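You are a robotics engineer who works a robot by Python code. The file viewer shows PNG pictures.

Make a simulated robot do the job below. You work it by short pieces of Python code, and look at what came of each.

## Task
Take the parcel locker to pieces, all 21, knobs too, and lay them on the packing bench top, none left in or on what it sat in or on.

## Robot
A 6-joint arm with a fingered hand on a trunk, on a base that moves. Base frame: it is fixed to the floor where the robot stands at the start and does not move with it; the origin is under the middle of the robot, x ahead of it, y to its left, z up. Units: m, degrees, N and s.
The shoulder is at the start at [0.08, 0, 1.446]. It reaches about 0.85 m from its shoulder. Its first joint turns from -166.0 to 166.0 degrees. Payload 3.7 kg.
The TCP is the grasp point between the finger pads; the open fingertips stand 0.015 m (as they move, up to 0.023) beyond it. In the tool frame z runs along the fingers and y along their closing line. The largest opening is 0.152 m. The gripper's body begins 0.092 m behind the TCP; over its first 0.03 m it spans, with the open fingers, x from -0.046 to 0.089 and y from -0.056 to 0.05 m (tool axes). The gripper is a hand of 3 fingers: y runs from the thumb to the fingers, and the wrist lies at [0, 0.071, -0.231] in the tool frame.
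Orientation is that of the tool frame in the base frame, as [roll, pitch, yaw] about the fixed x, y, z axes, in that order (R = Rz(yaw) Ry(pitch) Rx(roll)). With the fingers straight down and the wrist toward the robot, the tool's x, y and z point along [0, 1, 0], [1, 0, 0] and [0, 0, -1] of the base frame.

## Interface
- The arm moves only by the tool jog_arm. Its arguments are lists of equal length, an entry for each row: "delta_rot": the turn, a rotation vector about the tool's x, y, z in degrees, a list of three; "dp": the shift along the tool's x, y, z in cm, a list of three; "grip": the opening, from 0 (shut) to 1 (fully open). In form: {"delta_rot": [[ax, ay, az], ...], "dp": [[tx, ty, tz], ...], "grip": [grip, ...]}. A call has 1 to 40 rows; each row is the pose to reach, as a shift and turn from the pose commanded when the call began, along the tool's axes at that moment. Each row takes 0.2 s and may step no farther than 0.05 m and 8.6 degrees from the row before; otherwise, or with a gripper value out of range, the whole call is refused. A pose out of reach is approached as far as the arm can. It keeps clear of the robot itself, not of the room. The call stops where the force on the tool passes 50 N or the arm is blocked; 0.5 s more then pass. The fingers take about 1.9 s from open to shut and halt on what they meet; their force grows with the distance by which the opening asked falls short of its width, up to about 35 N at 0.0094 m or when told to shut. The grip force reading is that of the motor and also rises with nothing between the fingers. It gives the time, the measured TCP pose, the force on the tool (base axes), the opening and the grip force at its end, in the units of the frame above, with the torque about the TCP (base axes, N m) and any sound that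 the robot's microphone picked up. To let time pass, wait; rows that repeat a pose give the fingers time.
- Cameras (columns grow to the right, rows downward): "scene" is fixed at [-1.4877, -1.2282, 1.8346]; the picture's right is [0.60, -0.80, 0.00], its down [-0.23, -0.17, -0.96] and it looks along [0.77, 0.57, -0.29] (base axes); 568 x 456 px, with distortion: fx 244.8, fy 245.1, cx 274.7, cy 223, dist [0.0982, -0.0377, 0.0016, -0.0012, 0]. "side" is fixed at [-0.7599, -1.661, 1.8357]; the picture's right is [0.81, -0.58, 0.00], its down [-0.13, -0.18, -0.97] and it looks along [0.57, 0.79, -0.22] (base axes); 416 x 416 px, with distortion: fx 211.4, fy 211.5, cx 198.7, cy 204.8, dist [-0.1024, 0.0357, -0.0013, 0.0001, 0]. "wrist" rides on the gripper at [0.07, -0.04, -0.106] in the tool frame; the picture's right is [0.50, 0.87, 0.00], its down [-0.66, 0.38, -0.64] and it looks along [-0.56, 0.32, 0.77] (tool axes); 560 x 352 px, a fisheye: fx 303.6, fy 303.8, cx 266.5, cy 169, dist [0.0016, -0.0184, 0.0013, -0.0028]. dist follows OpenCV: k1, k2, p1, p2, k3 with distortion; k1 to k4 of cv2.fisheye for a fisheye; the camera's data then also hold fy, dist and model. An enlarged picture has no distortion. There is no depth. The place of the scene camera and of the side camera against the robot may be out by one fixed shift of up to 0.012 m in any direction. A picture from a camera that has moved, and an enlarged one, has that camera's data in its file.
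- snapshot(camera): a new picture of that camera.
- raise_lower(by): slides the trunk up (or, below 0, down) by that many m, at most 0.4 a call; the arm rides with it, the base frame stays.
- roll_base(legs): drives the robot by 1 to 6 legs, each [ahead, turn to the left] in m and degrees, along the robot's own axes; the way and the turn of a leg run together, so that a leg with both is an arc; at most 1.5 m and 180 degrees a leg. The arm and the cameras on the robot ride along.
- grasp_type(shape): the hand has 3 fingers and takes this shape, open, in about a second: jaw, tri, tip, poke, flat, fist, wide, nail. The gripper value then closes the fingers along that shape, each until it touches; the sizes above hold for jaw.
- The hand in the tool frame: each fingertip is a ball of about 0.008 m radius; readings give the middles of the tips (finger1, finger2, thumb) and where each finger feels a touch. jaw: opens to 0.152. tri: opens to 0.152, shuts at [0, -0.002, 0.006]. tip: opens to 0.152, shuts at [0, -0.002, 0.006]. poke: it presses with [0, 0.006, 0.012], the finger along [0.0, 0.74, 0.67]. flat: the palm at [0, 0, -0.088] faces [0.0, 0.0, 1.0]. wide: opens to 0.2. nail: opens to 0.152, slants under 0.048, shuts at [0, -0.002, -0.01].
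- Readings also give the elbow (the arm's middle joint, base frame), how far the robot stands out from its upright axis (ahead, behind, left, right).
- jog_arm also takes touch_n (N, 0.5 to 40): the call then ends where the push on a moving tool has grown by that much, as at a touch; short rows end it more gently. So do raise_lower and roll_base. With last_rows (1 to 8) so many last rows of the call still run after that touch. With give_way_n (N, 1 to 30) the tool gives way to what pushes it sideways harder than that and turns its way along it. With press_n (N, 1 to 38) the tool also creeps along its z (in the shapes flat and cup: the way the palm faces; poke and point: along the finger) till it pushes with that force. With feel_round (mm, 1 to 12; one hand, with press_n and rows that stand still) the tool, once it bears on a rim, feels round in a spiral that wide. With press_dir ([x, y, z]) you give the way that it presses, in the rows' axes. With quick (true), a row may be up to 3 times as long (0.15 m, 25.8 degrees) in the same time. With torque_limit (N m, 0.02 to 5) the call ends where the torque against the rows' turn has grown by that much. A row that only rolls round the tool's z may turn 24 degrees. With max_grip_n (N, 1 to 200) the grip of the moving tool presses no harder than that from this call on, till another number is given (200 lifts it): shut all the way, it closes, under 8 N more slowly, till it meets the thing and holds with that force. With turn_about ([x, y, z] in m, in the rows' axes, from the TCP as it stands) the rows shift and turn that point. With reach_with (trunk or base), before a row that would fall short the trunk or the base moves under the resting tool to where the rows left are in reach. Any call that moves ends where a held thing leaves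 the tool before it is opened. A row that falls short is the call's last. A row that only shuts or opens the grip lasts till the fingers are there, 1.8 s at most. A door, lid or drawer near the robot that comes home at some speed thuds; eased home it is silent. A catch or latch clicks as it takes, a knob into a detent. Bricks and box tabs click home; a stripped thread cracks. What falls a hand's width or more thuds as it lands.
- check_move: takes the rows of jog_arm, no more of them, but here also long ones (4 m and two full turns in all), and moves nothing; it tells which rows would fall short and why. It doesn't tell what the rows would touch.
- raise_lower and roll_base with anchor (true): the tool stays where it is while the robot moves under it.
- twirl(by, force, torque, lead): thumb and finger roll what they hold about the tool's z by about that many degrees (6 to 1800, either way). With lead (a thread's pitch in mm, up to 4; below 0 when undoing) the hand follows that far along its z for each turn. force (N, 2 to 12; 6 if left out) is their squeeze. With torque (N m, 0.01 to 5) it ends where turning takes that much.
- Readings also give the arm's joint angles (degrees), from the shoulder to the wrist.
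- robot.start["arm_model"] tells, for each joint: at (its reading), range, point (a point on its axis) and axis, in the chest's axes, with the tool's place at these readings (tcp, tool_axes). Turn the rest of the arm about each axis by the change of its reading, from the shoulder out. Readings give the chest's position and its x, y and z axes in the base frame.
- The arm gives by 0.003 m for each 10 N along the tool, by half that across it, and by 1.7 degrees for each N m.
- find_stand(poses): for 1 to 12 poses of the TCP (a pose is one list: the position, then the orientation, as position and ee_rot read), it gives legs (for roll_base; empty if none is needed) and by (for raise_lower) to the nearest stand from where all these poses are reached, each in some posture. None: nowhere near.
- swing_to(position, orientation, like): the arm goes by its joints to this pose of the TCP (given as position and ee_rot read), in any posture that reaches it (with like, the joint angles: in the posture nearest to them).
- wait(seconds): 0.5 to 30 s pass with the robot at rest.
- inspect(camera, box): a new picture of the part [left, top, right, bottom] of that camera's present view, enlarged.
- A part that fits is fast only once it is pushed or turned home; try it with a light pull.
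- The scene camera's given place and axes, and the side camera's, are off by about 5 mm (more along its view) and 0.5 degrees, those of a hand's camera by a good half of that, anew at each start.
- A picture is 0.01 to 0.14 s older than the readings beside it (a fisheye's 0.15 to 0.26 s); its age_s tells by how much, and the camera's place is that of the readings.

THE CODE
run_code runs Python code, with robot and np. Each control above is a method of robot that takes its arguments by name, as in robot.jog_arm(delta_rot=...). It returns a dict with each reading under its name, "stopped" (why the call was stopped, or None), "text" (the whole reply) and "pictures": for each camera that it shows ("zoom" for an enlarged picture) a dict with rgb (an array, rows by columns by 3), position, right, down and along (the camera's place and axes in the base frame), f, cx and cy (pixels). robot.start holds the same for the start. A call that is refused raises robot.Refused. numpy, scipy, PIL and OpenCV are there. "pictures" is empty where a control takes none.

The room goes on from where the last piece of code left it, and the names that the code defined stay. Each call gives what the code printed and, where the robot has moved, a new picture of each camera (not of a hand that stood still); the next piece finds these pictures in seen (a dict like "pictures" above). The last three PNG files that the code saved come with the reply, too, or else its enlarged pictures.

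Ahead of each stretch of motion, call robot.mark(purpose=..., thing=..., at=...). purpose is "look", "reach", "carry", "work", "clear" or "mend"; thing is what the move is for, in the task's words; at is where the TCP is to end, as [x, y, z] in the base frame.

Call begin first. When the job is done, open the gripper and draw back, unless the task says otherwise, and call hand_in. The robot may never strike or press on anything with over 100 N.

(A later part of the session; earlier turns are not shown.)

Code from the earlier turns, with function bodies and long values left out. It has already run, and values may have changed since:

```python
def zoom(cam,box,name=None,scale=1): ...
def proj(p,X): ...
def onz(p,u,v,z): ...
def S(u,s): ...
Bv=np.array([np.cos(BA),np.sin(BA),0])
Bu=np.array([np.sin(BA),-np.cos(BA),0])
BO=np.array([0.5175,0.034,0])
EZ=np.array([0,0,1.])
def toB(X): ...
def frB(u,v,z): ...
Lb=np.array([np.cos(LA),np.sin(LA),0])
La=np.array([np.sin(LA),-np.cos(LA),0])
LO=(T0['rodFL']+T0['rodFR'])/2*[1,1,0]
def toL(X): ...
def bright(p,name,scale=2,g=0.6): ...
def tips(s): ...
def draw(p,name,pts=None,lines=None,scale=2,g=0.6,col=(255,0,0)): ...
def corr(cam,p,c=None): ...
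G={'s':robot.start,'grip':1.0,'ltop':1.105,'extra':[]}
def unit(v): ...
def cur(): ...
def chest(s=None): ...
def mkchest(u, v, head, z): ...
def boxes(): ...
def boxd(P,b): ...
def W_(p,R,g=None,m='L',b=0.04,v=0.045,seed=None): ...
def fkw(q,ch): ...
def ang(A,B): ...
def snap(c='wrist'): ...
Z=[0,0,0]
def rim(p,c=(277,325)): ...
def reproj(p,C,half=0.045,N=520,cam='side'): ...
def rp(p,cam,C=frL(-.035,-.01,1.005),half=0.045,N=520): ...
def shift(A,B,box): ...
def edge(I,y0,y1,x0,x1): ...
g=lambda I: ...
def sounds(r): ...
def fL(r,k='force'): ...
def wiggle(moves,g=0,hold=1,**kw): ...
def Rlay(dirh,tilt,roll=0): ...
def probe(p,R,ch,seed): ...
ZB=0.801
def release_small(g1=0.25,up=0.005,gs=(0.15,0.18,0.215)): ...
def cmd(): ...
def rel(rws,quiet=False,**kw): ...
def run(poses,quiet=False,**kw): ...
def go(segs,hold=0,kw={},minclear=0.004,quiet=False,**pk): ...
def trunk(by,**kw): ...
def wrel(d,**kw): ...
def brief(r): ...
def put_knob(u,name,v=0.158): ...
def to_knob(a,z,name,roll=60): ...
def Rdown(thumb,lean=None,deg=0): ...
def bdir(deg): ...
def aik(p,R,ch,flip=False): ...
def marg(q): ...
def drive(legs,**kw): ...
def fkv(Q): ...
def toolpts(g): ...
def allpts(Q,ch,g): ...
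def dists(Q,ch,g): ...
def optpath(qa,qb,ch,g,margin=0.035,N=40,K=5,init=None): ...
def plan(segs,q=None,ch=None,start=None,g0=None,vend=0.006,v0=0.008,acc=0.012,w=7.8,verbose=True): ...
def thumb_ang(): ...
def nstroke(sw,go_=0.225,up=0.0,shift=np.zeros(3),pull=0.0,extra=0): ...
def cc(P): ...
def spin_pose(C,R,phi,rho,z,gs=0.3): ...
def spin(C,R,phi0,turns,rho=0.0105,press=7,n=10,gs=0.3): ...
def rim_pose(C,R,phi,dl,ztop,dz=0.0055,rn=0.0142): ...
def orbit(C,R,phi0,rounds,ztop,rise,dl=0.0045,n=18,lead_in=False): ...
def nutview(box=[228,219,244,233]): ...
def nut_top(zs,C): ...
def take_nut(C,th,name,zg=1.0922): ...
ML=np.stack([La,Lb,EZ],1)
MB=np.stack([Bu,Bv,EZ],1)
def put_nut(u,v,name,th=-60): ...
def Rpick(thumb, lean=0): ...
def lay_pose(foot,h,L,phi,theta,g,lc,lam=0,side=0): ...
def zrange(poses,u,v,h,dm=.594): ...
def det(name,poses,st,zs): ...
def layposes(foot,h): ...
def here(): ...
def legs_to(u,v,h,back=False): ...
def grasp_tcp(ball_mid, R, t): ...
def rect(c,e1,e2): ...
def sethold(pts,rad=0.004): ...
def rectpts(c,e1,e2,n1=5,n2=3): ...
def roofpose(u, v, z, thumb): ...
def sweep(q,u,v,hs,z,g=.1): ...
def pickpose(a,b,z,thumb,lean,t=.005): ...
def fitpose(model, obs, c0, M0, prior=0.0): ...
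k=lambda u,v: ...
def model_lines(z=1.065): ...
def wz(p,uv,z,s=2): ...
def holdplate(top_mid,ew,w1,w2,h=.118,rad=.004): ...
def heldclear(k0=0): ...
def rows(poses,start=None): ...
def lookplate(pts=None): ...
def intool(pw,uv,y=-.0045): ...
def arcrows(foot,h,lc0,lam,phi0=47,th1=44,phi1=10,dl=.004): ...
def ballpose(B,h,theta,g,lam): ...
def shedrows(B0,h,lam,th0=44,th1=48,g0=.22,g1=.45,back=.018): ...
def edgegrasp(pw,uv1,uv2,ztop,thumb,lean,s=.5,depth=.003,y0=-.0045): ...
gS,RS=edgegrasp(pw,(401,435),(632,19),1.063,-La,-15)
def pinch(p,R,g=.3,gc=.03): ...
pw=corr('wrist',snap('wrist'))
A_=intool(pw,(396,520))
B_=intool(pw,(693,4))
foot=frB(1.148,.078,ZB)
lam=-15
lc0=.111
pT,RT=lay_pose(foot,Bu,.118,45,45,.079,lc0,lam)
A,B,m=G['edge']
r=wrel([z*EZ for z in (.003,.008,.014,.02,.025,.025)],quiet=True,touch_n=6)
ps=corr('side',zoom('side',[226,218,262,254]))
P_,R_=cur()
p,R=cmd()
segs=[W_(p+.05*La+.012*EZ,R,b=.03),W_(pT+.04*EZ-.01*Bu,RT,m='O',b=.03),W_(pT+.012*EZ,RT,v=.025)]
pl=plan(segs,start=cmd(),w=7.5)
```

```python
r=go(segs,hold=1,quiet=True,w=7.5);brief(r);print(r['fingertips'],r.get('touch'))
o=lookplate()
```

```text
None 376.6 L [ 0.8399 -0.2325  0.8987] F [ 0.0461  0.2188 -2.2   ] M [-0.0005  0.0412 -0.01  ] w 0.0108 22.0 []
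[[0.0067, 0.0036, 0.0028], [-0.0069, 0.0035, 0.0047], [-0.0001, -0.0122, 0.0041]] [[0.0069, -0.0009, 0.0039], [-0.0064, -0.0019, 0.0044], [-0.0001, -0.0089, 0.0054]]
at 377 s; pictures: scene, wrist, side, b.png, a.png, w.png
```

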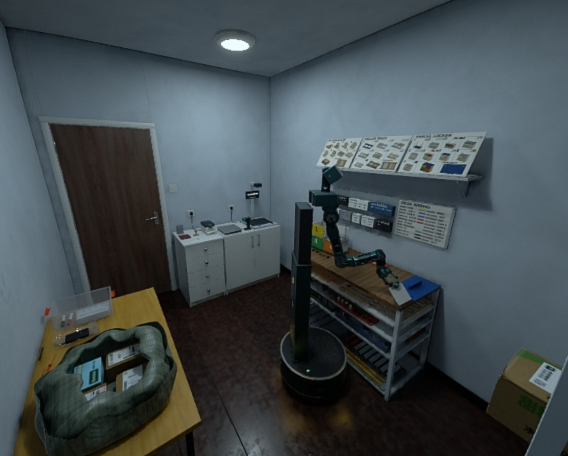

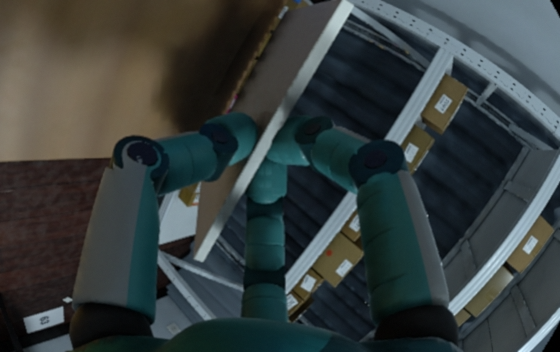

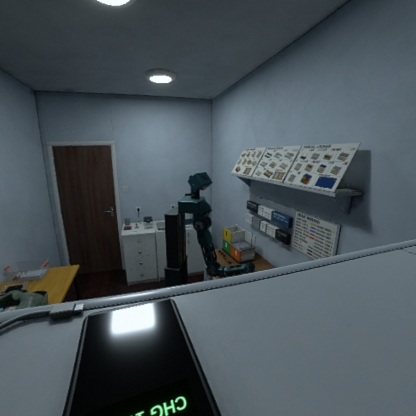

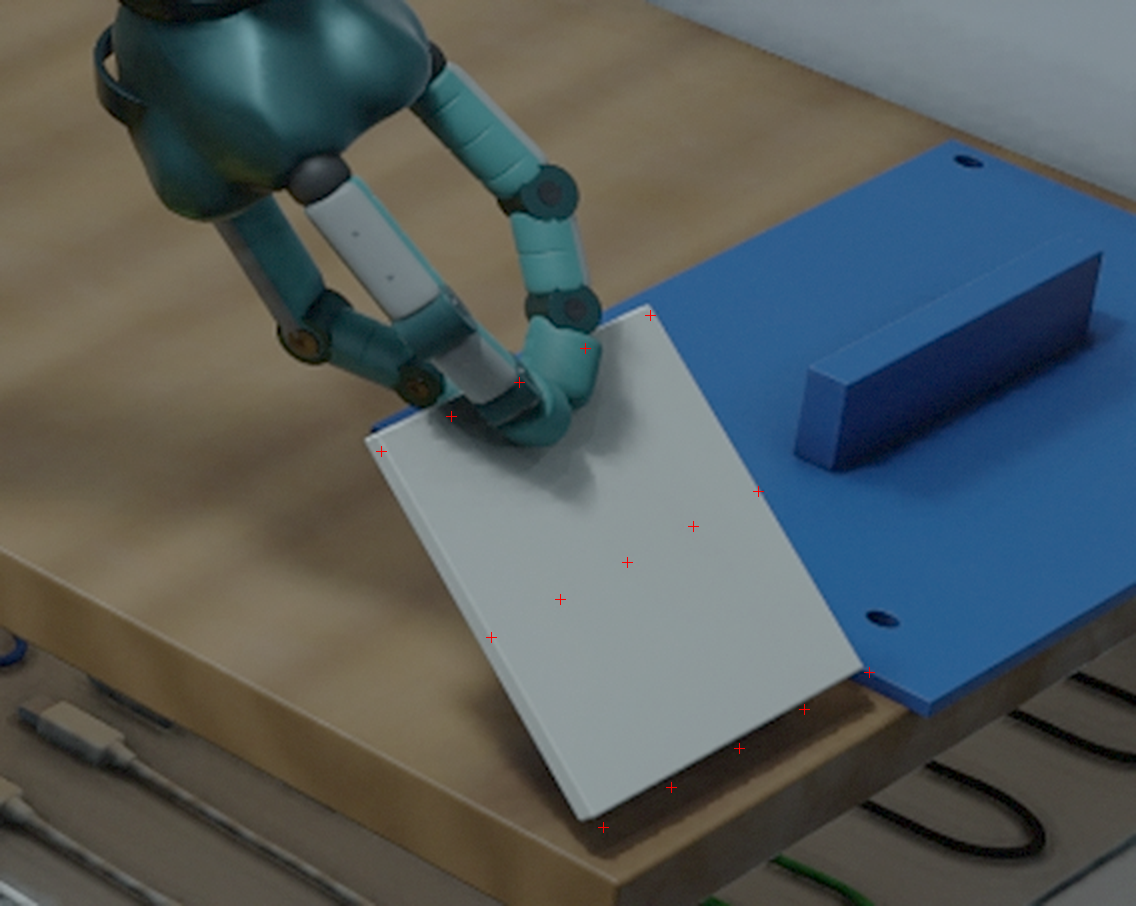

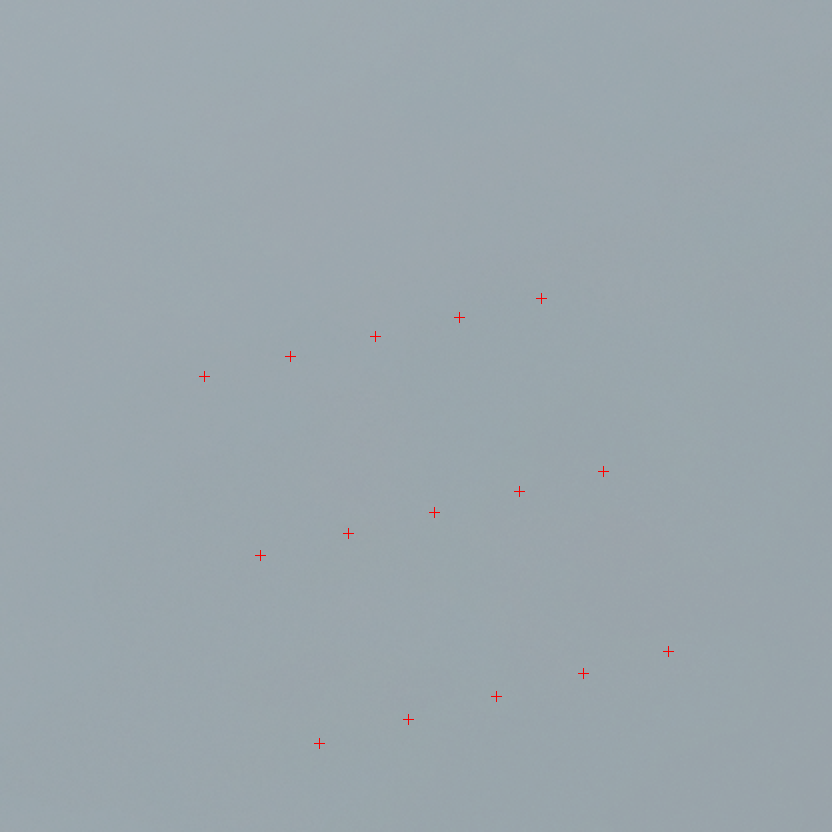

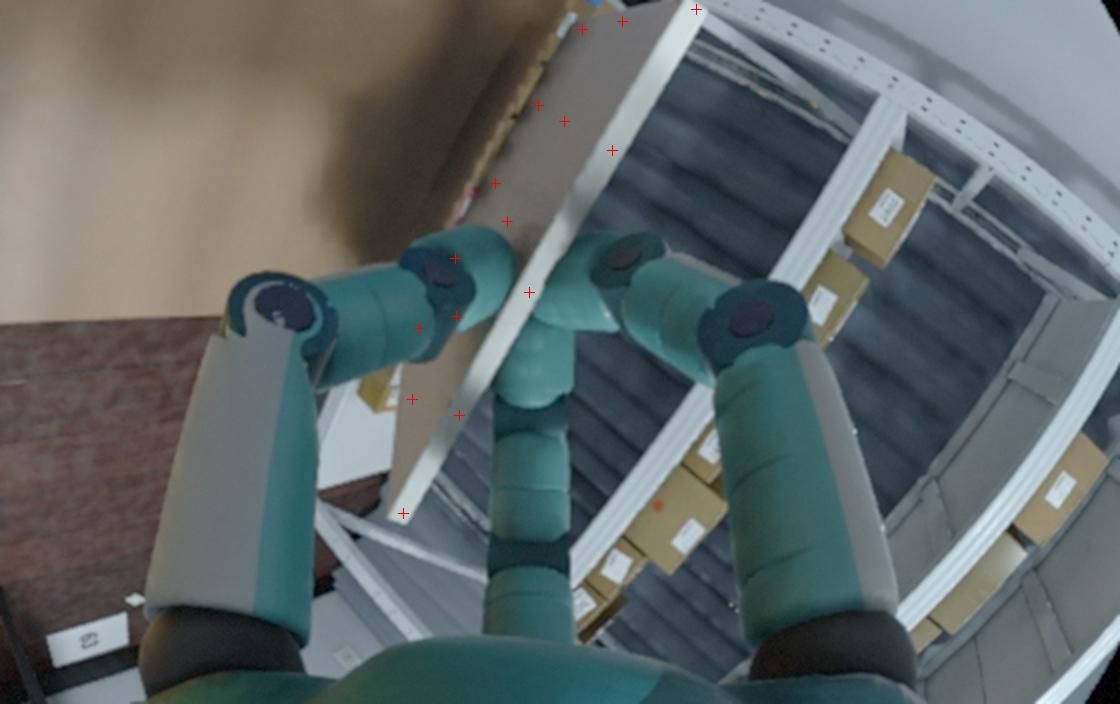

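```python
def layit(foot,h,lc0,lam,phi0=45,th1=44,th2=50,g1=.6,dl=.005,back=.018,check=True):
    ar=arcrows(foot,h,lc0,lam,phi0=phi0,th1=th1,phi1=10.3,dl=dl)
    B0=ar[-1][0]+ar[-1][1]@np.array([0,-(0.010+0.076*.22),0.006])
    sh=[]
    for t,s in ((.2,.03),(.45,.12),(.7,.28),(.9,.52),(1,.8),(1,1)):
        g=.22+t*(g1-.22);p,R=ballpose(B0-back*s*unit(h)+.0005*t*EZ,h,th1+t*(th2-th1),g,lam);sh.append((p,R,g))
    return ar+sh
def dolay(pl):
    t=robot.check_move(**rows(pl,cmd()))['text'];assert t.startswith('every'),t
    r=run(pl+[pl[-1]],quiet=True);brief(r);print(r.get('touch'),toB(tips(r)[2]));G['held']=None;return r
def lookc(pts=None,w=60,h=48):
    P_,R_=cur();c=P_+0.03*R_[:,2];u,v=proj(corr('scene',robot.start['pictures']['scene']),np.array([c]))[0]
    pz=corr('scene',zoom('scene',[int(u-w/2),int(v-h/2),int(u-w/2)+w,int(v-h/2)+h]));draw(pz,'b.png',pts=pts)
    pw=corr('wrist',snap('wrist'));draw(pw,'w.png',pts=pts);return pz,pw
r=dolay(layit(foot,Bu,lc0,lam))
pc,pw=lookc()
```

```text
None 380.4 L [ 0.8219 -0.2306  0.8518] F [-0.1981  0.3616 -0.3   ] M [-0.0071 -0.0122  0.    ] w 0.091 0.1 []
None [1.013  0.078  0.8129]
at 380 s; pictures: scene, wrist, side, b.png, w.png
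```

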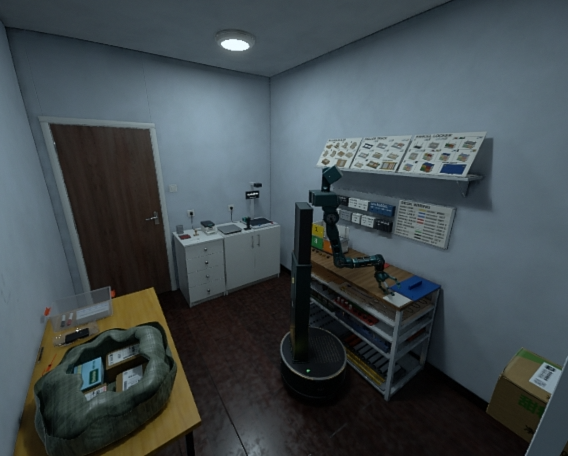

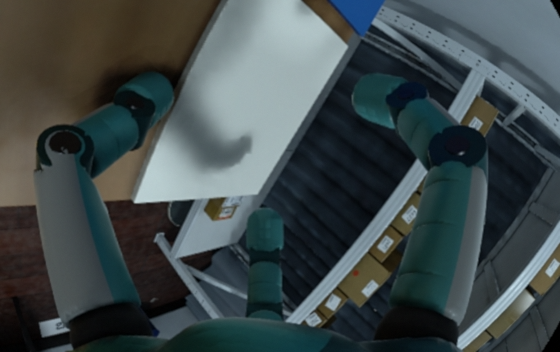

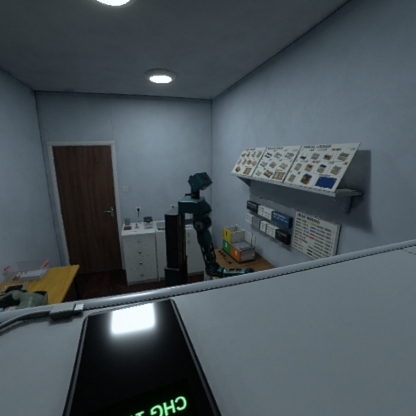

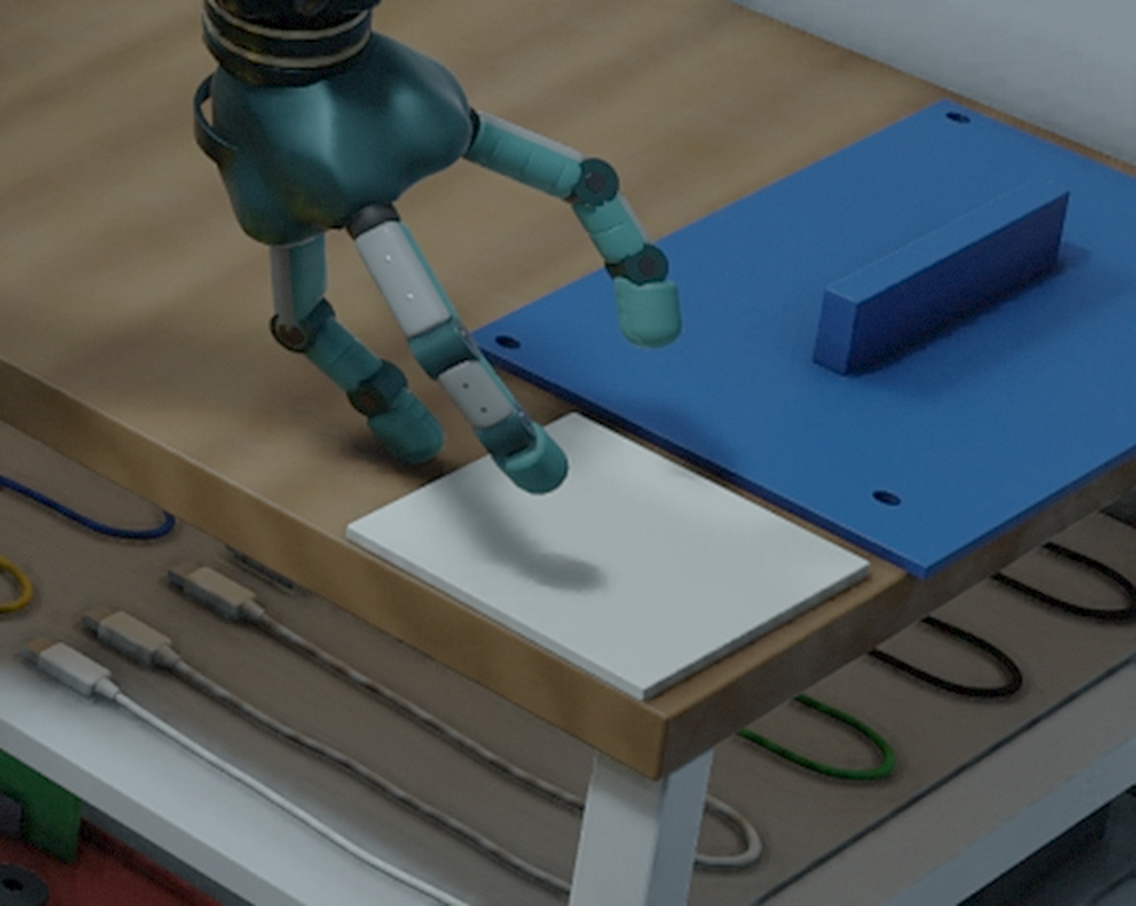

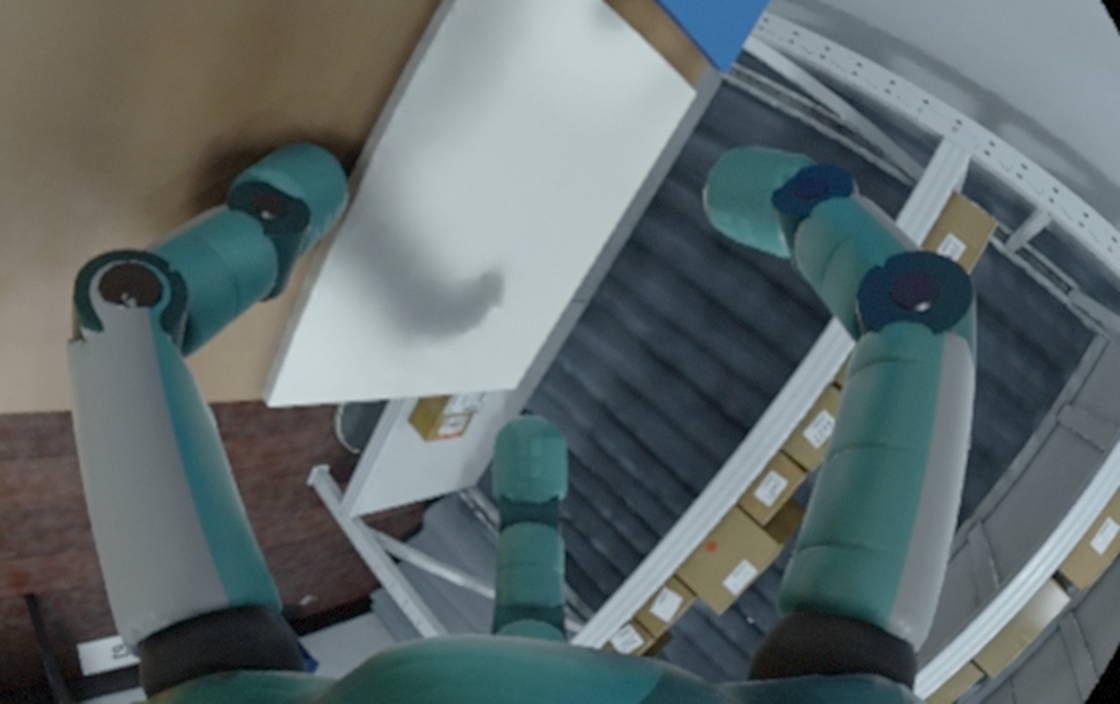

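```python
for uv in [(349,525),(577,411),(867,564),(644,690)]: print(toB(onz(pc,S(uv[0],2),S(uv[1],2),ZB+.005)))
def Lbox(n,lo,hi): return (n,LO,ML,lo,hi)
G['ltop']=.957
G['extra']=[e for e in G['extra'] if e[0] not in('rodL','rodR')]+[Lbox('rodL',[-.152,.142,.8],[-.144,.151,1.09]),Lbox('rodR',[.143,.142,.8],[.151,.15,1.09]),
  Lbox('door1',[-.178,-.01,.945],[0,.008,1.065]),Lbox('sideL',[-.171,.013,.945],[-.164,.158,1.066]),Lbox('sideM',[-.004,.013,.945],[.003,.158,1.066]),Lbox('backU',[-.173,.16,.945],[.173,.168,1.066]),('row1',BO,MB,[1.02,0,ZB],[1.15,.15,ZB+.005])]
def rm(*n): G['extra']=[e for e in G['extra'] if e[0] not in n]
def lp(foot,h,lam,g1=.6,th2=50):
    a=lay_pose(foot,h,0,45,45,.079,.111,lam);pl=layit(foot,h,.111,lam,g1=g1,th2=th2);return [(a[0]+.025*EZ,a[1]),pl[9][:2],pl[12][:2],pl[-1][:2]]
def up(a,dz): return [a,(a[0]+dz*EZ,a[1])]
def zr(poses,st):
    z=zrange(poses,*st);return '%.2f-%.2f'%z if z else '   none  '
tasks={'mid':up(pickpose(0,.085,1.056,-La,-20),.145),'slot4':lp(frB(1.02,.078,ZB),Bu,-20),'sL':up(pickpose(-.168,.085,1.056,-La,-20),.145),'slot3':lp(frB(.895,.078,ZB),Bu,-20),
 'd1':up(pickpose(-.095,-.002,1.056,Lb,10),.133),'row4':lp(frB(.495,.512,ZB),Bv,10,.45,48),'bk':up(pickpose(0,.164,1.056,Lb,20),.145),'row3':lp(frB(.585,.39,ZB),Bv,20),
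 'deck':up(pickpose(0,.085,.951,-La,-20),.15),'dput':[(frB(.873,.345,.82),Rpick(Bv,-20))],
 'd4':up(pickpose(.095,-.002,.93,Lb,15),.26),'d3':up(pickpose(-.095,-.002,.93,Lb,10),.26),'row2R':lp(frB(.675,.265,ZB),Bv,15),'row2L':lp(frB(.495,.265,ZB),Bv,10),
 'lR':up(pickpose(.168,.085,.93,-La,-15),.03),'lM':up(pickpose(0,.085,.93,-La,-20),.03),'lL':up(pickpose(-.168,.085,.93,-La,-20),.03),'slot2':lp(frB(.77,.078,ZB),Bu,-15),'slot1':lp(frB(.645,.078,ZB),Bu,-20),'slot0':lp(frB(.52,.078,ZB),Bu,-20),
 'lB':up(pickpose(0,.164,.93,Lb,20),.03),'FL':lp(frB(.2,.128,ZB),Bv,20)}
sts=[(.487,-.3,5),(.487,-.3,-15),(.45,-.3,-15),(.45,-.3,-30),(.52,-.3,10),(.42,-.3,-20)]
Gs=G['extra'];G['extra']=[];lt=G['ltop'];G['ltop']=.83
for k,v in tasks.items(): print('%6s'%k,' | '.join(zr(v,st) for st in sts))
G['extra']=Gs;G['ltop']=lt
```

```text
[1.0284 0.0077 0.806 ]
[1.0311 0.1508 0.806 ]
[1.1498 0.1448 0.806 ]
[1.1478 0.0042 0.806 ]
   mid 1.14-1.48 | 1.14-1.48 | 1.30-1.48 | 1.14-1.48 | 1.14-1.48 | 1.34-1.48
 slot4 1.30-1.46 | 1.32-1.48 | 1.30-1.46 | 1.30-1.48 | 1.32-1.48 | 1.28-1.44
    sL 1.30-1.40 |    none   | 1.28-1.42 |    none   |    none   | 1.24-1.46
 slot3 1.34-1.48 | 1.34-1.48 | 1.34-1.48 | 1.34-1.48 | 1.34-1.48 | 1.32-1.48
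    d1 1.30-1.48 | 1.12-1.48 | 1.30-1.48 | 1.12-1.48 | 1.12-1.48 | 1.34-1.48
  row4 1.22-1.32 | 1.22-1.30 | 1.22-1.30 | 1.20-1.28 | 1.22-1.30 | 1.22-1.30
    bk 1.32-1.38 |    none   | 1.32-1.38 |    none   |    none   | 1.30-1.40
  row3 1.32-1.46 | 1.34-1.46 | 1.32-1.46 | 1.32-1.44 | 1.34-1.46 | 1.32-1.46
  deck 1.04-1.48 | 1.04-1.46 | 1.20-1.48 | 1.04-1.46 | 1.04-1.46 | 1.24-1.48
  dput 1.00-1.12 | 1.00-1.18 | 1.02-1.06 | 1.00-1.10 | 1.00-1.18 |    none  
    d4 1.42-1.48 | 1.42-1.48 | 1.42-1.48 | 1.42-1.48 | 1.42-1.48 |    none  
    d3 1.10-1.48 | 1.12-1.46 | 1.08-1.48 | 1.12-1.46 | 1.12-1.46 | 1.08-1.48
 row2R 1.36-1.48 | 1.36-1.48 | 1.36-1.48 | 1.36-1.48 | 1.36-1.48 | 1.34-1.48
 row2L 1.38-1.48 | 1.38-1.48 | 1.38-1.48 | 1.38-1.48 | 1.38-1.48 | 1.38-1.48
    lR 1.24-1.46 | 1.20-1.46 | 1.24-1.46 | 1.20-1.46 | 1.20-1.46 | 1.24-1.46
    lM 1.04-1.46 | 1.00-1.44 | 1.06-1.46 | 1.00-1.44 | 1.00-1.44 | 1.10-1.46
    lL 1.06-1.28 |    none   | 1.04-1.30 | 1.14-1.20 |    none   | 1.00-1.34
 slot2 1.36-1.48 | 1.36-1.48 | 1.36-1.48 | 1.36-1.48 | 1.36-1.48 | 1.36-1.48
 slot1 1.34-1.48 | 1.34-1.48 | 1.34-1.48 | 1.34-1.48 | 1.34-1.48 | 1.34-1.48
 slot0 1.36-1.48 | 1.36-1.48 | 1.34-1.48 | 1.34-1.48 | 1.36-1.48 | 1.34-1.48
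    lB 1.08-1.26 |    none   | 1.08-1.26 |    none   |    none   | 1.06-1.28
    FL 1.42-1.48 | 1.42-1.46 | 1.44-1.48 | 1.42-1.46 | 1.42-1.46 | 1.44-1.48
at 380 s; pictures: none, as the robot has not moved
```

```python
gM,RM=pickpose(-.002,.085,1.055,-La,-20,.004)
chA=mkchest(.487,-.3,5,chest()[0][2])
qA,_=aik(gM+.08*EZ-.025*bdir(24),RM,chA);print(qA)
pB,RB_=fkw(qA,chest())
st=here()
print(sweep(qA,st[0],st[1],np.arange(st[2],-92,-3),1.368,.32),'\n',sweep(qA,.487,-.3,np.arange(-92,8,2),1.368,.32))
p,R=cmd()
segs=[W_(p+.035*EZ-.015*Bu,R,b=.03),W_(pB,RB_,g=.32,m='O',seed=qA)]
pl=plan(segs,start=cmd(),w=7.5);print(legs_to(.487,-.301,5,back=True))
```

```text
[ -17.954    50.5142   89.9322   33.4997 -105.6918  120.0572]
{'bench': 0.312, 'wall': 0.13, 'wallbox': 0.082, 'shelf': 0.199, 'bracket': 0.736, 'locker': 0.401, 'smalls': 0.481, 'roof': 0.31, 'sign': 0.281, 'rodFR': 0.366, 'rodFL': 0.69, 'doorB_R': 0.312, 'rodL': 0.671, 'rodR': 0.383, 'door1': 0.534, 'sideL': 0.691, 'sideM': 0.527, 'backU': 0.372, 'row1': 0.311} 
 {'bench': 0.312, 'wall': 0.12, 'wallbox': 0.065, 'shelf': 0.193, 'bracket': 0.233, 'locker': 0.16, 'smalls': 0.301, 'roof': 0.313, 'sign': 0.314, 'rodFR': 0.073, 'rodFL': 0.146, 'doorB_R': 0.31, 'rodL': 0.137, 'rodR': 0.049, 'door1': 0.058, 'sideL': 0.139, 'sideM': 0.052, 'backU': 0.078, 'row1': 0.311}
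{'n': 14, 'err': 0.0, 'margin': array([146.,  73.,  43., 131.,   5.,  52.]), 'clear': (0.082, 'cam/wallbox', 13), 'free': (0.059, 'tip/bench', 2), 'minq5': 100, 'qend': array([ -18.,   51.,   90.,   33., -106.,  120.])}
[[0, -62.38816744782726], [-0.1946000946967717, 0], [0, 96.25597969194229]]
at 380 s; pictures: none, as the robot has not moved
```

```python
robot.mark(purpose='reach',thing='upper middle divider of the parcel locker',at=[float(x) for x in gM])
r=go(segs,quiet=True,w=7.5);brief(r)
r=drive([[0,-62.8],[-0.197,0],[0,97.5]]);brief(r);print(here())
```

```text
None 383.5 L [0.582  0.0527 1.1424] F [ 0.1221 -0.0714 -0.6   ] M [ 0.0051 -0.0193  0.01  ] w 0.05 0.0 []
{'stopped': None, 'time': 391.9, 'position': [0.7384, -0.1982, 1.1417], 'force': [0.0, 0.3, 0.4], 'moment': [-0.02, 0.01, 0.0], 'width': 0.05, 'finger_force': 0.0, 'joint angles': [-17.9, 50.1, 0.0, 90.9, 33.9, -105.8, 120.4]} L [-0.0334  0.0383  1.1417] B [0.175  0.2685 1.1417] chest z 1.3686
   stops so far : 1
base [ 0.4805 -0.3024] 9.248451962466739
None 391.9 L [-0.0334  0.0383  1.1417] F [-0.2902 -0.076   0.4   ] M [-0.0046 -0.0219  0.    ] w 0.05 0.0 []
(np.float64(0.4855458657655191), np.float64(-0.3029590491908742), np.float64(8.912696129739839))
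at 392 s; pictures: scene, wrist, side
```

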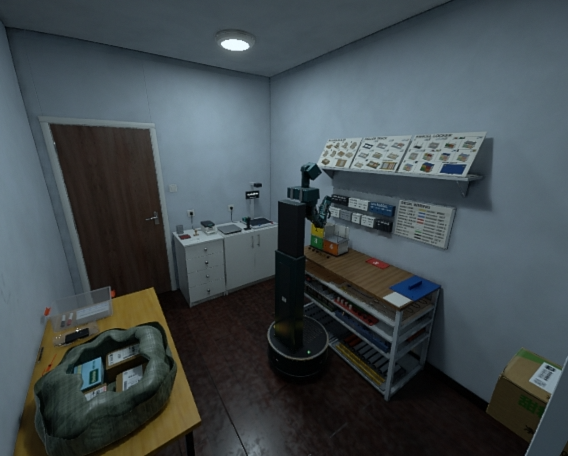

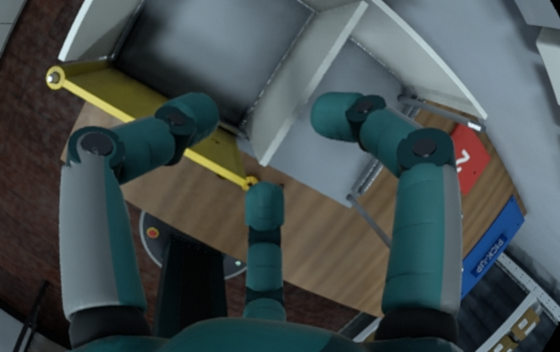

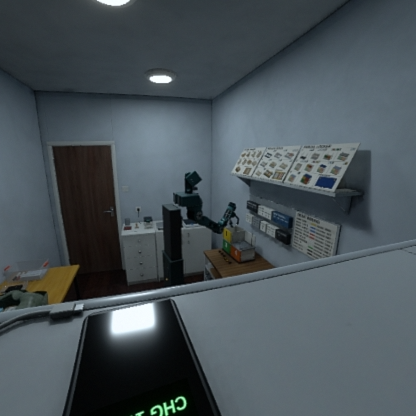

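```python
pw=corr('wrist',snap('wrist'));draw(pw,'w.png',lines=model_lines(1.064))
ps=corr('side',zoom('side',[218,212,258,252]));draw(ps,'a.png',pts=tips(G['s']),lines=model_lines(1.064))
```

```text
at 392 s; pictures: w.png, a.png
```

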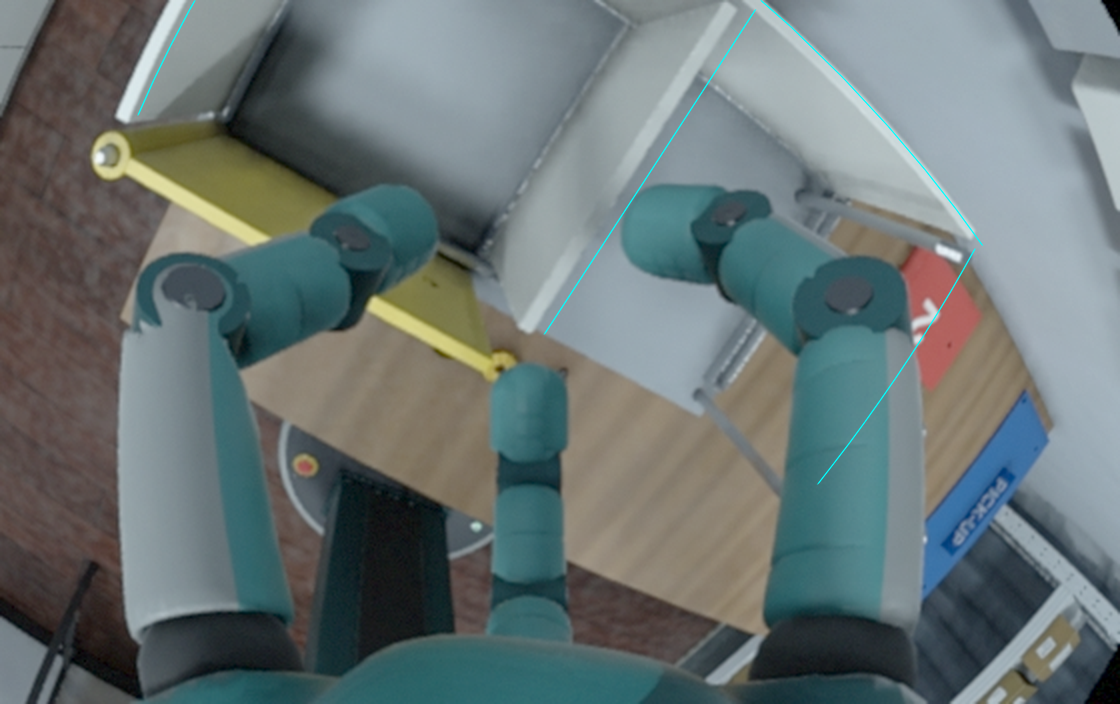

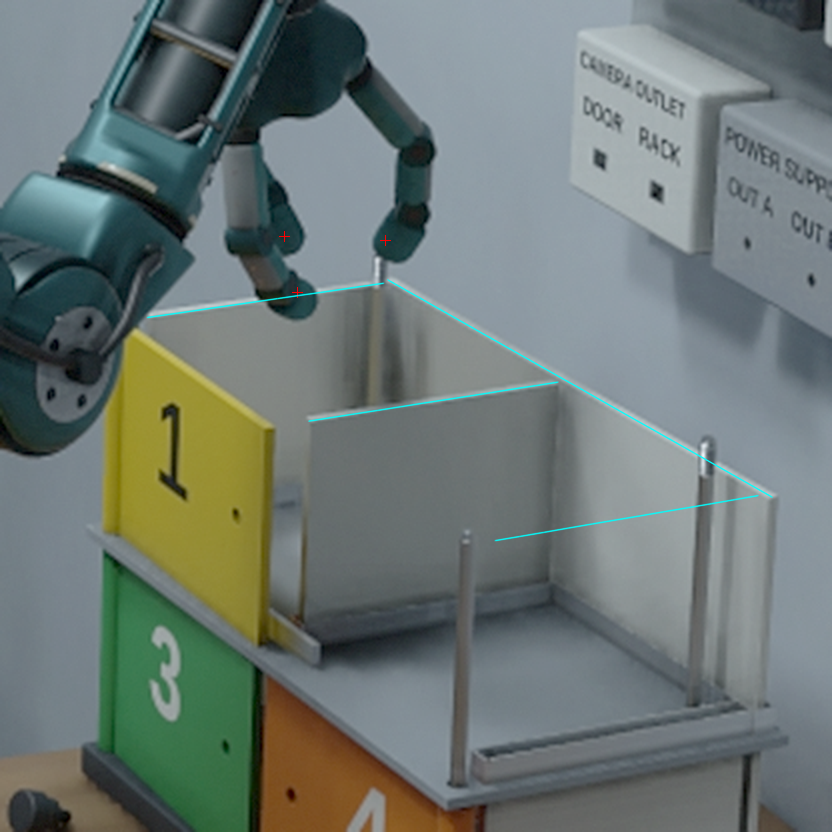

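```python
gM,RM=edgegrasp(pw,(527,329),(733,5),1.063,-La,-20)
r=go([W_(gM+.036*EZ,RM,v=.03)],hold=2,quiet=True);brief(r)
pw=corr('wrist',snap('wrist'));draw(pw,'w.png',pts=np.array(G['edge']))
```

```text
ends [-0.0061  0.0132  1.063 ] [-0.0076  0.1557  1.063 ] len 0.14249148031564327 yaw off 0.5940425706828797
None 393.1 L [-0.0018  0.0831  1.0965] F [-0.3363 -0.2948  0.4   ] M [ 0.0316 -0.0021 -0.02  ] w 0.05 0.0 []
at 393 s; pictures: scene, wrist, side, w.png
```

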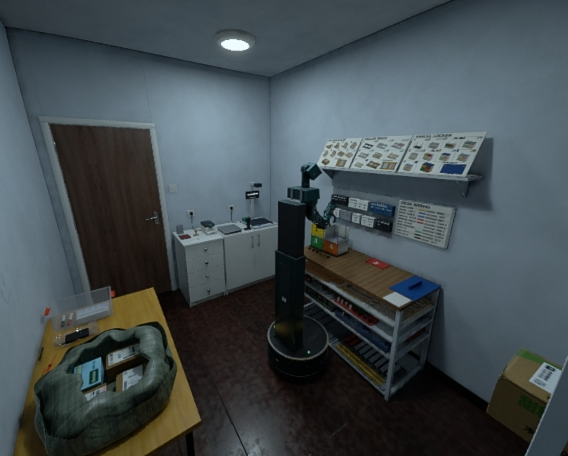

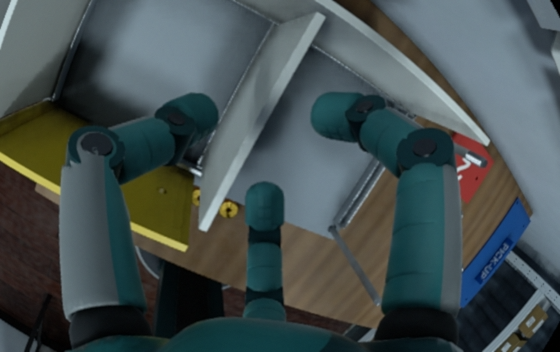

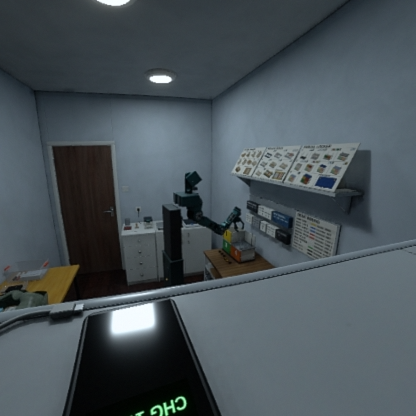

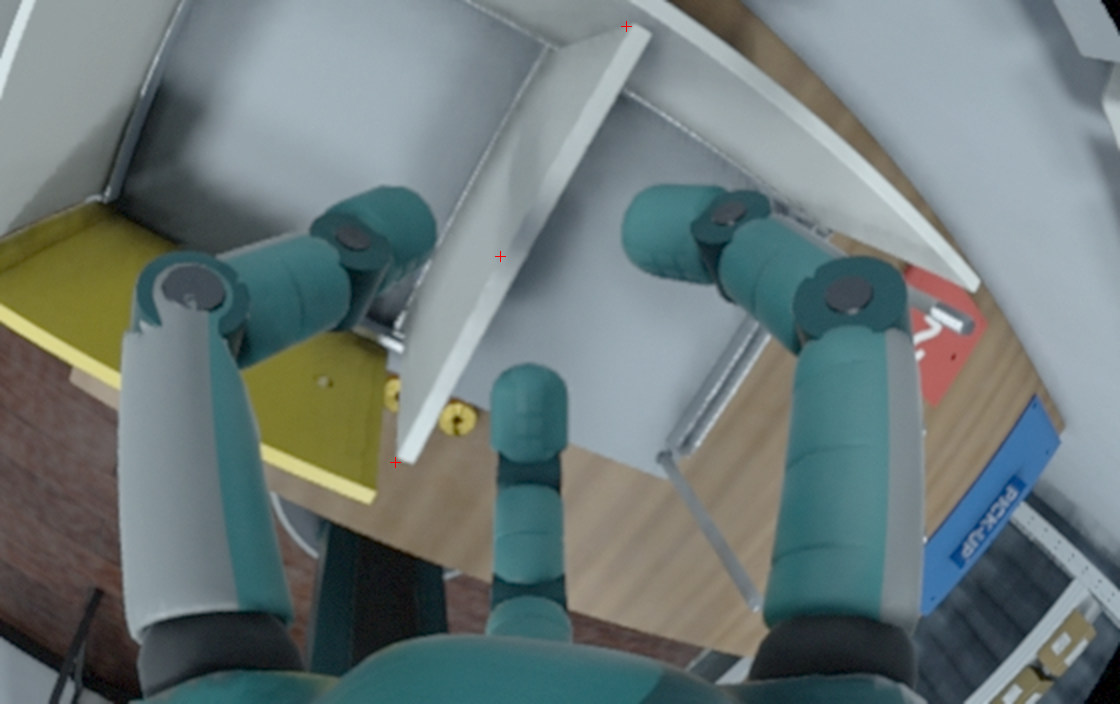

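```python
gM,RM=edgegrasp(pw,(407,461),(642,27),1.063,-La,-20,depth=.004)
r=pinch(gM,RM,gc=.02)
pw=corr('wrist',snap('wrist'));bright(pw,'w.png')
def liftout(name,at,w=.0715,h=.119,zs=(.003,.008,.014,.02,.025,.025)):
    robot.mark(purpose='carry',thing=name,at=[float(x) for x in at])
    A,B,m=G['edge'];P_,R_=cur();m=m+R_[:,1]*(-.0045-(m-P_)@R_[:,1]);holdplate(m+.001*EZ,unit(B-A),w,w,h,.002)
    r=wrel([z*EZ for z in zs],quiet=True,touch_n=6);brief(r);print(r['fingertips'],r.get('touch'));return r
foot=frB(1.022,.079,ZB);lam=-20;lc0=.111
pT,RT=lay_pose(foot,Bu,.118,45,45,.079,lc0,lam)
if r['finger_force']>15 and np.linalg.norm(r['force'])<4:
    r=liftout('upper middle divider of the parcel locker',pT);rm('sideM')
    ps=corr('side',zoom('side',[220,214,260,254]));P_,R_=cur();draw(ps,'a.png',pts=P_+G['held'][0]@R_.T)
```

```text
ends [-0.003   0.0149  1.063 ] [-0.0037  0.1579  1.063 ] len 0.14299233639121184 yaw off 0.29820155987937713
None 395.0 L [0.0021 0.0837 1.0593] F [0.1428 0.2441 0.3   ] M [0.0143 0.0244 0.02  ] w 0.0447 0.1 []
None 397.3 L [0.0021 0.0841 1.0594] F [1.4212 0.889  0.4   ] M [-0.0341  0.0117 -0.01  ] w 0.0109 28.1 []
[[0.0067, 0.0042, 0.0026], [-0.0062, 0.004, 0.0028], [0.0006, -0.0131, 0.0057]] [[0.0052, -0.0012, 0.0048], [-0.006, -0.0013, 0.0056], [0.0009, -0.0078, 0.0055]]
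None 399.1 L [0.0009 0.084  1.0832] F [-1.2369 -0.0137 -0.3   ] M [-0.0219  0.0046  0.01  ] w 0.0104 28.1 []
[[0.0067, 0.0042, 0.0026], [-0.006, 0.0033, 0.0033], [0.0006, -0.0131, 0.0057]] [[0.0053, -0.0009, 0.0056], [-0.0036, -0.001, 0.0053], [0.0002, -0.0082, 0.0051]]
at 399 s; pictures: scene, wrist, side, w.png, a.png
```

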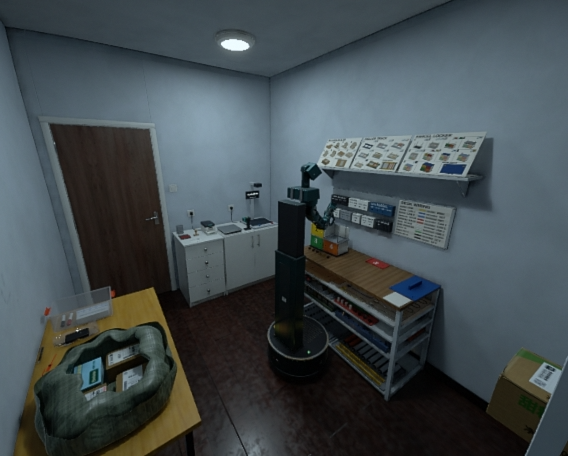

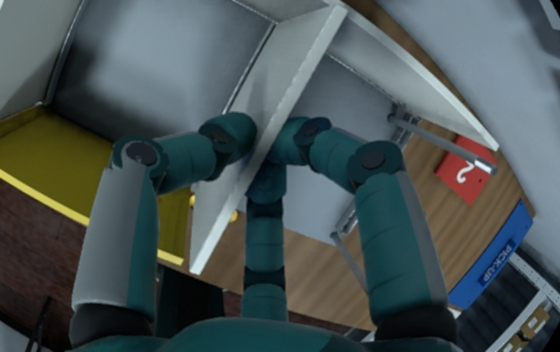

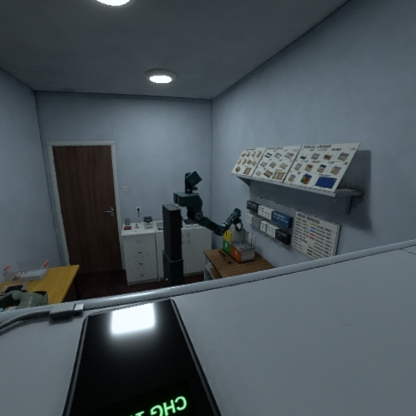

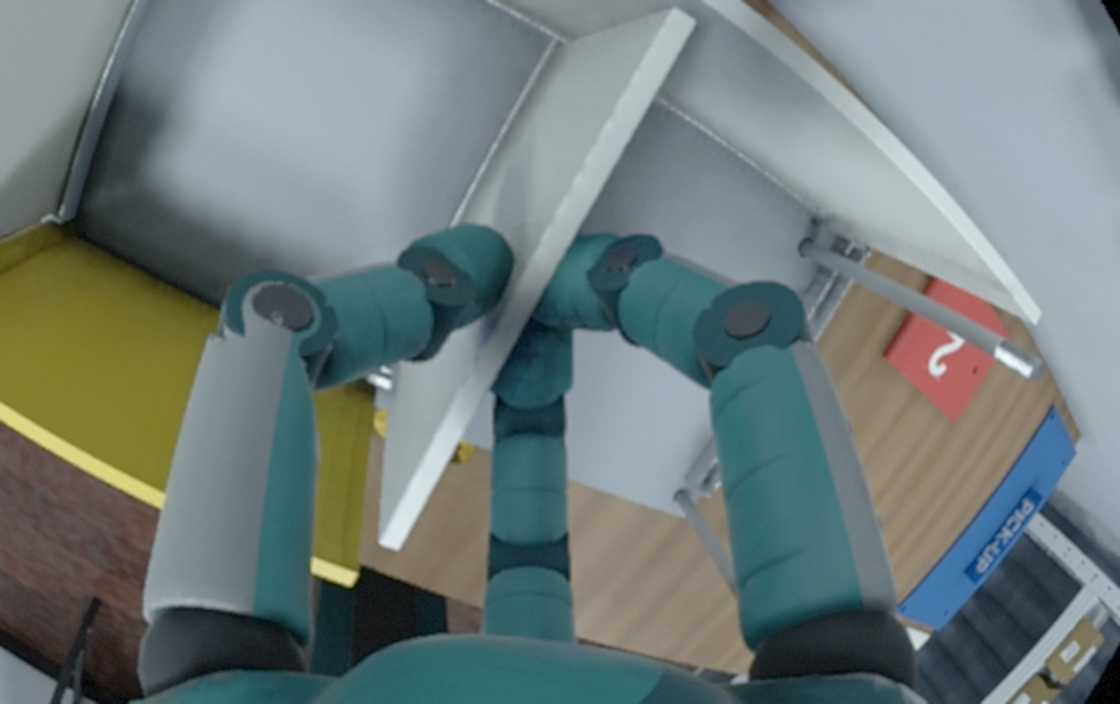

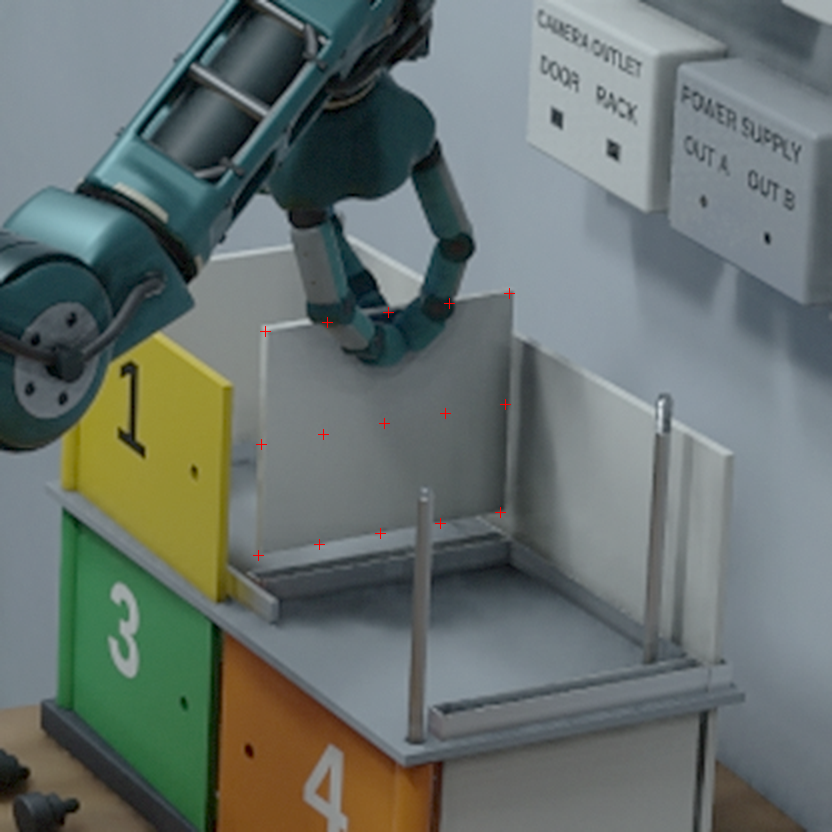

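```python
p,R=cmd()
segs=[W_(p+.085*La-.035*Lb+.125*EZ,R,b=.04),W_(pT+.04*EZ-.012*Bu,RT,m='O',b=.03),W_(pT+.012*EZ,RT,v=.025)]
pl=plan(segs,start=cmd(),w=7.5);print(heldclear(3))
def showpl(pl,k=3):
    for x,q in zip(pl[::k],G['QR'][::k]): print(toB(x[0]).round(3),'z',(x[1][:,2]@MB).round(2),'thumb',(-x[1][:,1]@MB).round(2),q.round())
showpl(pl,2)
def denseclear(pl,k0=0,n=(15,9)):
    g=G['plate'];P=np.array([g['top']+a*g['ew']+z*g['dn'] for a in np.linspace(-g['w1'],g['w2'],n[0]*(1+int(g['w1']>.1))) for z in np.linspace(0,g['h'],n[1])])
    X=np.array([x[0]+P@x[1].T for x in pl[k0:]]);X=np.concatenate([X[:-1]*(1-t)+X[1:]*t for t in (0,.25,.5,.75)]).reshape(-1,3)
    return [(b[0],round(float(boxd(X,b).min()),3)) for b in boxes() if boxd(X,b).min()<.05]
print(denseclear(pl,3))
```

```text
{'n': 25, 'err': 0.0258, 'margin': array([ 96.,  69.,  38., 114.,   1.,  48.]), 'clear': (0.095, 'upper/column', 24), 'free': (0.034, 'held/rodR', 6), 'minq5': 94, 'qend': array([ 68.,  23.,  82.,  11., -94.,  19.])}
[('bench', 0.013, 24), ('wallbox', 0.054, 8), ('roof', 0.011, 24), ('rodFR', 0.035, 7), ('rodR', 0.034, 6), ('door1', 0.059, 3), ('backU', 0.026, 3), ('row1', 0.008, 24)]
[0.213 0.315 1.095] z [-0.03  0.34 -0.94] thumb [-1.   -0.09 -0.  ] [-12.  49.  82.  33. -98. 113.]
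[0.248 0.305 1.144] z [-0.03  0.34 -0.94] thumb [-1.   -0.09 -0.  ] [  -9.   51.   90.   37. -108.  117.]
[0.297 0.304 1.214] z [-0.08  0.39 -0.92] thumb [-1.   -0.05  0.06] [  -2.   55.   98.   44. -114.  123.]
[0.381 0.319 1.225] z [-0.1   0.51 -0.85] thumb [-0.99  0.06  0.15] [   9.   51.  106.   49. -111.  123.]
[0.463 0.325 1.197] z [-0.01  0.56 -0.83] thumb [-0.98  0.14  0.11] [  17.   46.  109.   49. -109.  115.]
[0.539 0.317 1.154] z [ 0.1   0.55 -0.83] thumb [-0.98  0.21  0.02] [  25.   41.  108.   47. -110.  106.]
[0.613 0.297 1.11 ] z [ 0.2   0.53 -0.83] thumb [-0.96  0.26 -0.07] [  32.   36.  107.   44. -110.   97.]
[0.684 0.269 1.067] z [ 0.31  0.49 -0.81] thumb [-0.94  0.29 -0.19] [  39.   32.  105.   39. -110.   85.]
[0.752 0.232 1.027] z [ 0.42  0.45 -0.79] thumb [-0.91  0.26 -0.33] [  45.   29.  103.   34. -110.   70.]
[0.816 0.185 0.989] z [ 0.51  0.41 -0.76] thumb [-0.86  0.2  -0.47] [  53.   26.   99.   27. -110.   54.]
[0.878 0.132 0.957] z [ 0.59  0.37 -0.71] thumb [-0.79  0.11 -0.6 ] [  60.   24.   94.   19. -106.   37.]
[0.929 0.082 0.928] z [ 0.66  0.34 -0.67] thumb [-0.71  0.01 -0.7 ] [  66.   23.   89.   12. -101.   23.]
[0.944 0.077 0.9  ] z [ 0.66  0.34 -0.66] thumb [-0.71  0.   -0.71] [ 68.  23.  82.  11. -94.  19.]
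[('bench', 0.017), ('roof', 0.015), ('rodFR', 0.035), ('rodR', 0.032), ('backU', 0.026), ('row1', 0.012)]
at 399 s; pictures: none, as the robot has not moved
```

```python
for d in [(.03,-.012,.06),(.04,-.015,.09)]:
    segs=[W_(p+d[0]*La+d[1]*Lb+d[2]*EZ,R,b=.03),W_(pT+.04*EZ-.012*Bu,RT,m='O',b=.03),W_(pT+.012*EZ,RT,v=.025)]
    pl=plan(segs,start=cmd(),w=7.5);showpl(pl[:14],2);print(denseclear(pl,3))
```

```text
{'n': 25, 'err': 0.0, 'margin': array([ 96.,  72.,  36., 100.,   5.,  46.]), 'clear': (0.095, 'upper/column', 24), 'free': (0.014, 'held/backU', 2), 'minq5': 94, 'qend': array([ 68.,  23.,  82.,  11., -94.,  19.])}
[0.211 0.316 1.096] z [-0.03  0.34 -0.94] thumb [-1.   -0.09 -0.  ] [-13.  49.  81.  33. -98. 113.]
[0.242 0.308 1.147] z [-0.06  0.33 -0.94] thumb [-1.   -0.09  0.03] [  -9.   52.   88.   38. -106.  118.]
[0.31  0.296 1.197] z [-0.24  0.33 -0.92] thumb [-0.97 -0.07  0.22] [   4.   52.   98.   57. -110.  126.]
[0.387 0.31  1.219] z [-0.28  0.53 -0.8 ] thumb [-0.96 -0.1   0.27] [  15.   48.  107.   64. -107.  118.]
[0.47  0.319 1.202] z [-0.16  0.66 -0.74] thumb [-0.98 -0.03  0.19] [  24.   43.  110.   62. -106.  107.]
[0.545 0.307 1.16 ] z [-0.03  0.64 -0.77] thumb [-0.99  0.07  0.1 ] [  30.   39.  110.   59. -108.  101.]
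[0.616 0.287 1.114] z [ 0.1   0.6  -0.79] thumb [-0.99  0.16  0.  ] [  37.   35.  109.   54. -110.   92.]
[('bench', 0.017), ('roof', 0.015), ('rodFR', 0.033), ('rodR', 0.032), ('door1', 0.046), ('backU', 0.03), ('row1', 0.012)]
{'n': 25, 'err': 0.0, 'margin': array([ 96.,  69.,  38., 114.,   5.,  44.]), 'clear': (0.095, 'upper/column', 24), 'free': (0.014, 'held/backU', 3), 'minq5': 94, 'qend': array([ 68.,  23.,  82.,  11., -94.,  19.])}
[0.211 0.316 1.096] z [-0.03  0.34 -0.94] thumb [-1.   -0.09 -0.  ] [-13.  49.  81.  33. -98. 113.]
[0.236 0.309 1.151] z [-0.03  0.34 -0.94] thumb [-1.   -0.09  0.  ] [ -10.   53.   87.   36. -107.  118.]
[0.297 0.309 1.212] z [-0.12  0.38 -0.92] thumb [-0.99  0.02  0.14] [  -1.   54.   98.   45. -110.  127.]
[0.381 0.317 1.225] z [-0.11  0.5  -0.86] thumb [-0.98  0.09  0.18] [   9.   51.  107.   50. -110.  125.]
[0.464 0.325 1.198] z [ 0.01  0.58 -0.82] thumb [-0.99  0.13  0.09] [  17.   46.  109.   48. -110.  114.]
[0.54  0.317 1.156] z [ 0.11  0.57 -0.82] thumb [-0.98  0.2   0.01] [  24.   41.  109.   46. -110.  105.]
[0.614 0.296 1.112] z [ 0.21  0.53 -0.82] thumb [-0.96  0.27 -0.07] [  32.   36.  108.   43. -110.   97.]
[('bench', 0.017), ('roof', 0.015), ('rodFR', 0.035), ('rodR', 0.032), ('door1', 0.044), ('backU', 0.016), ('row1', 0.012)]
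at 399 s; pictures: none, as the robot has not moved
```

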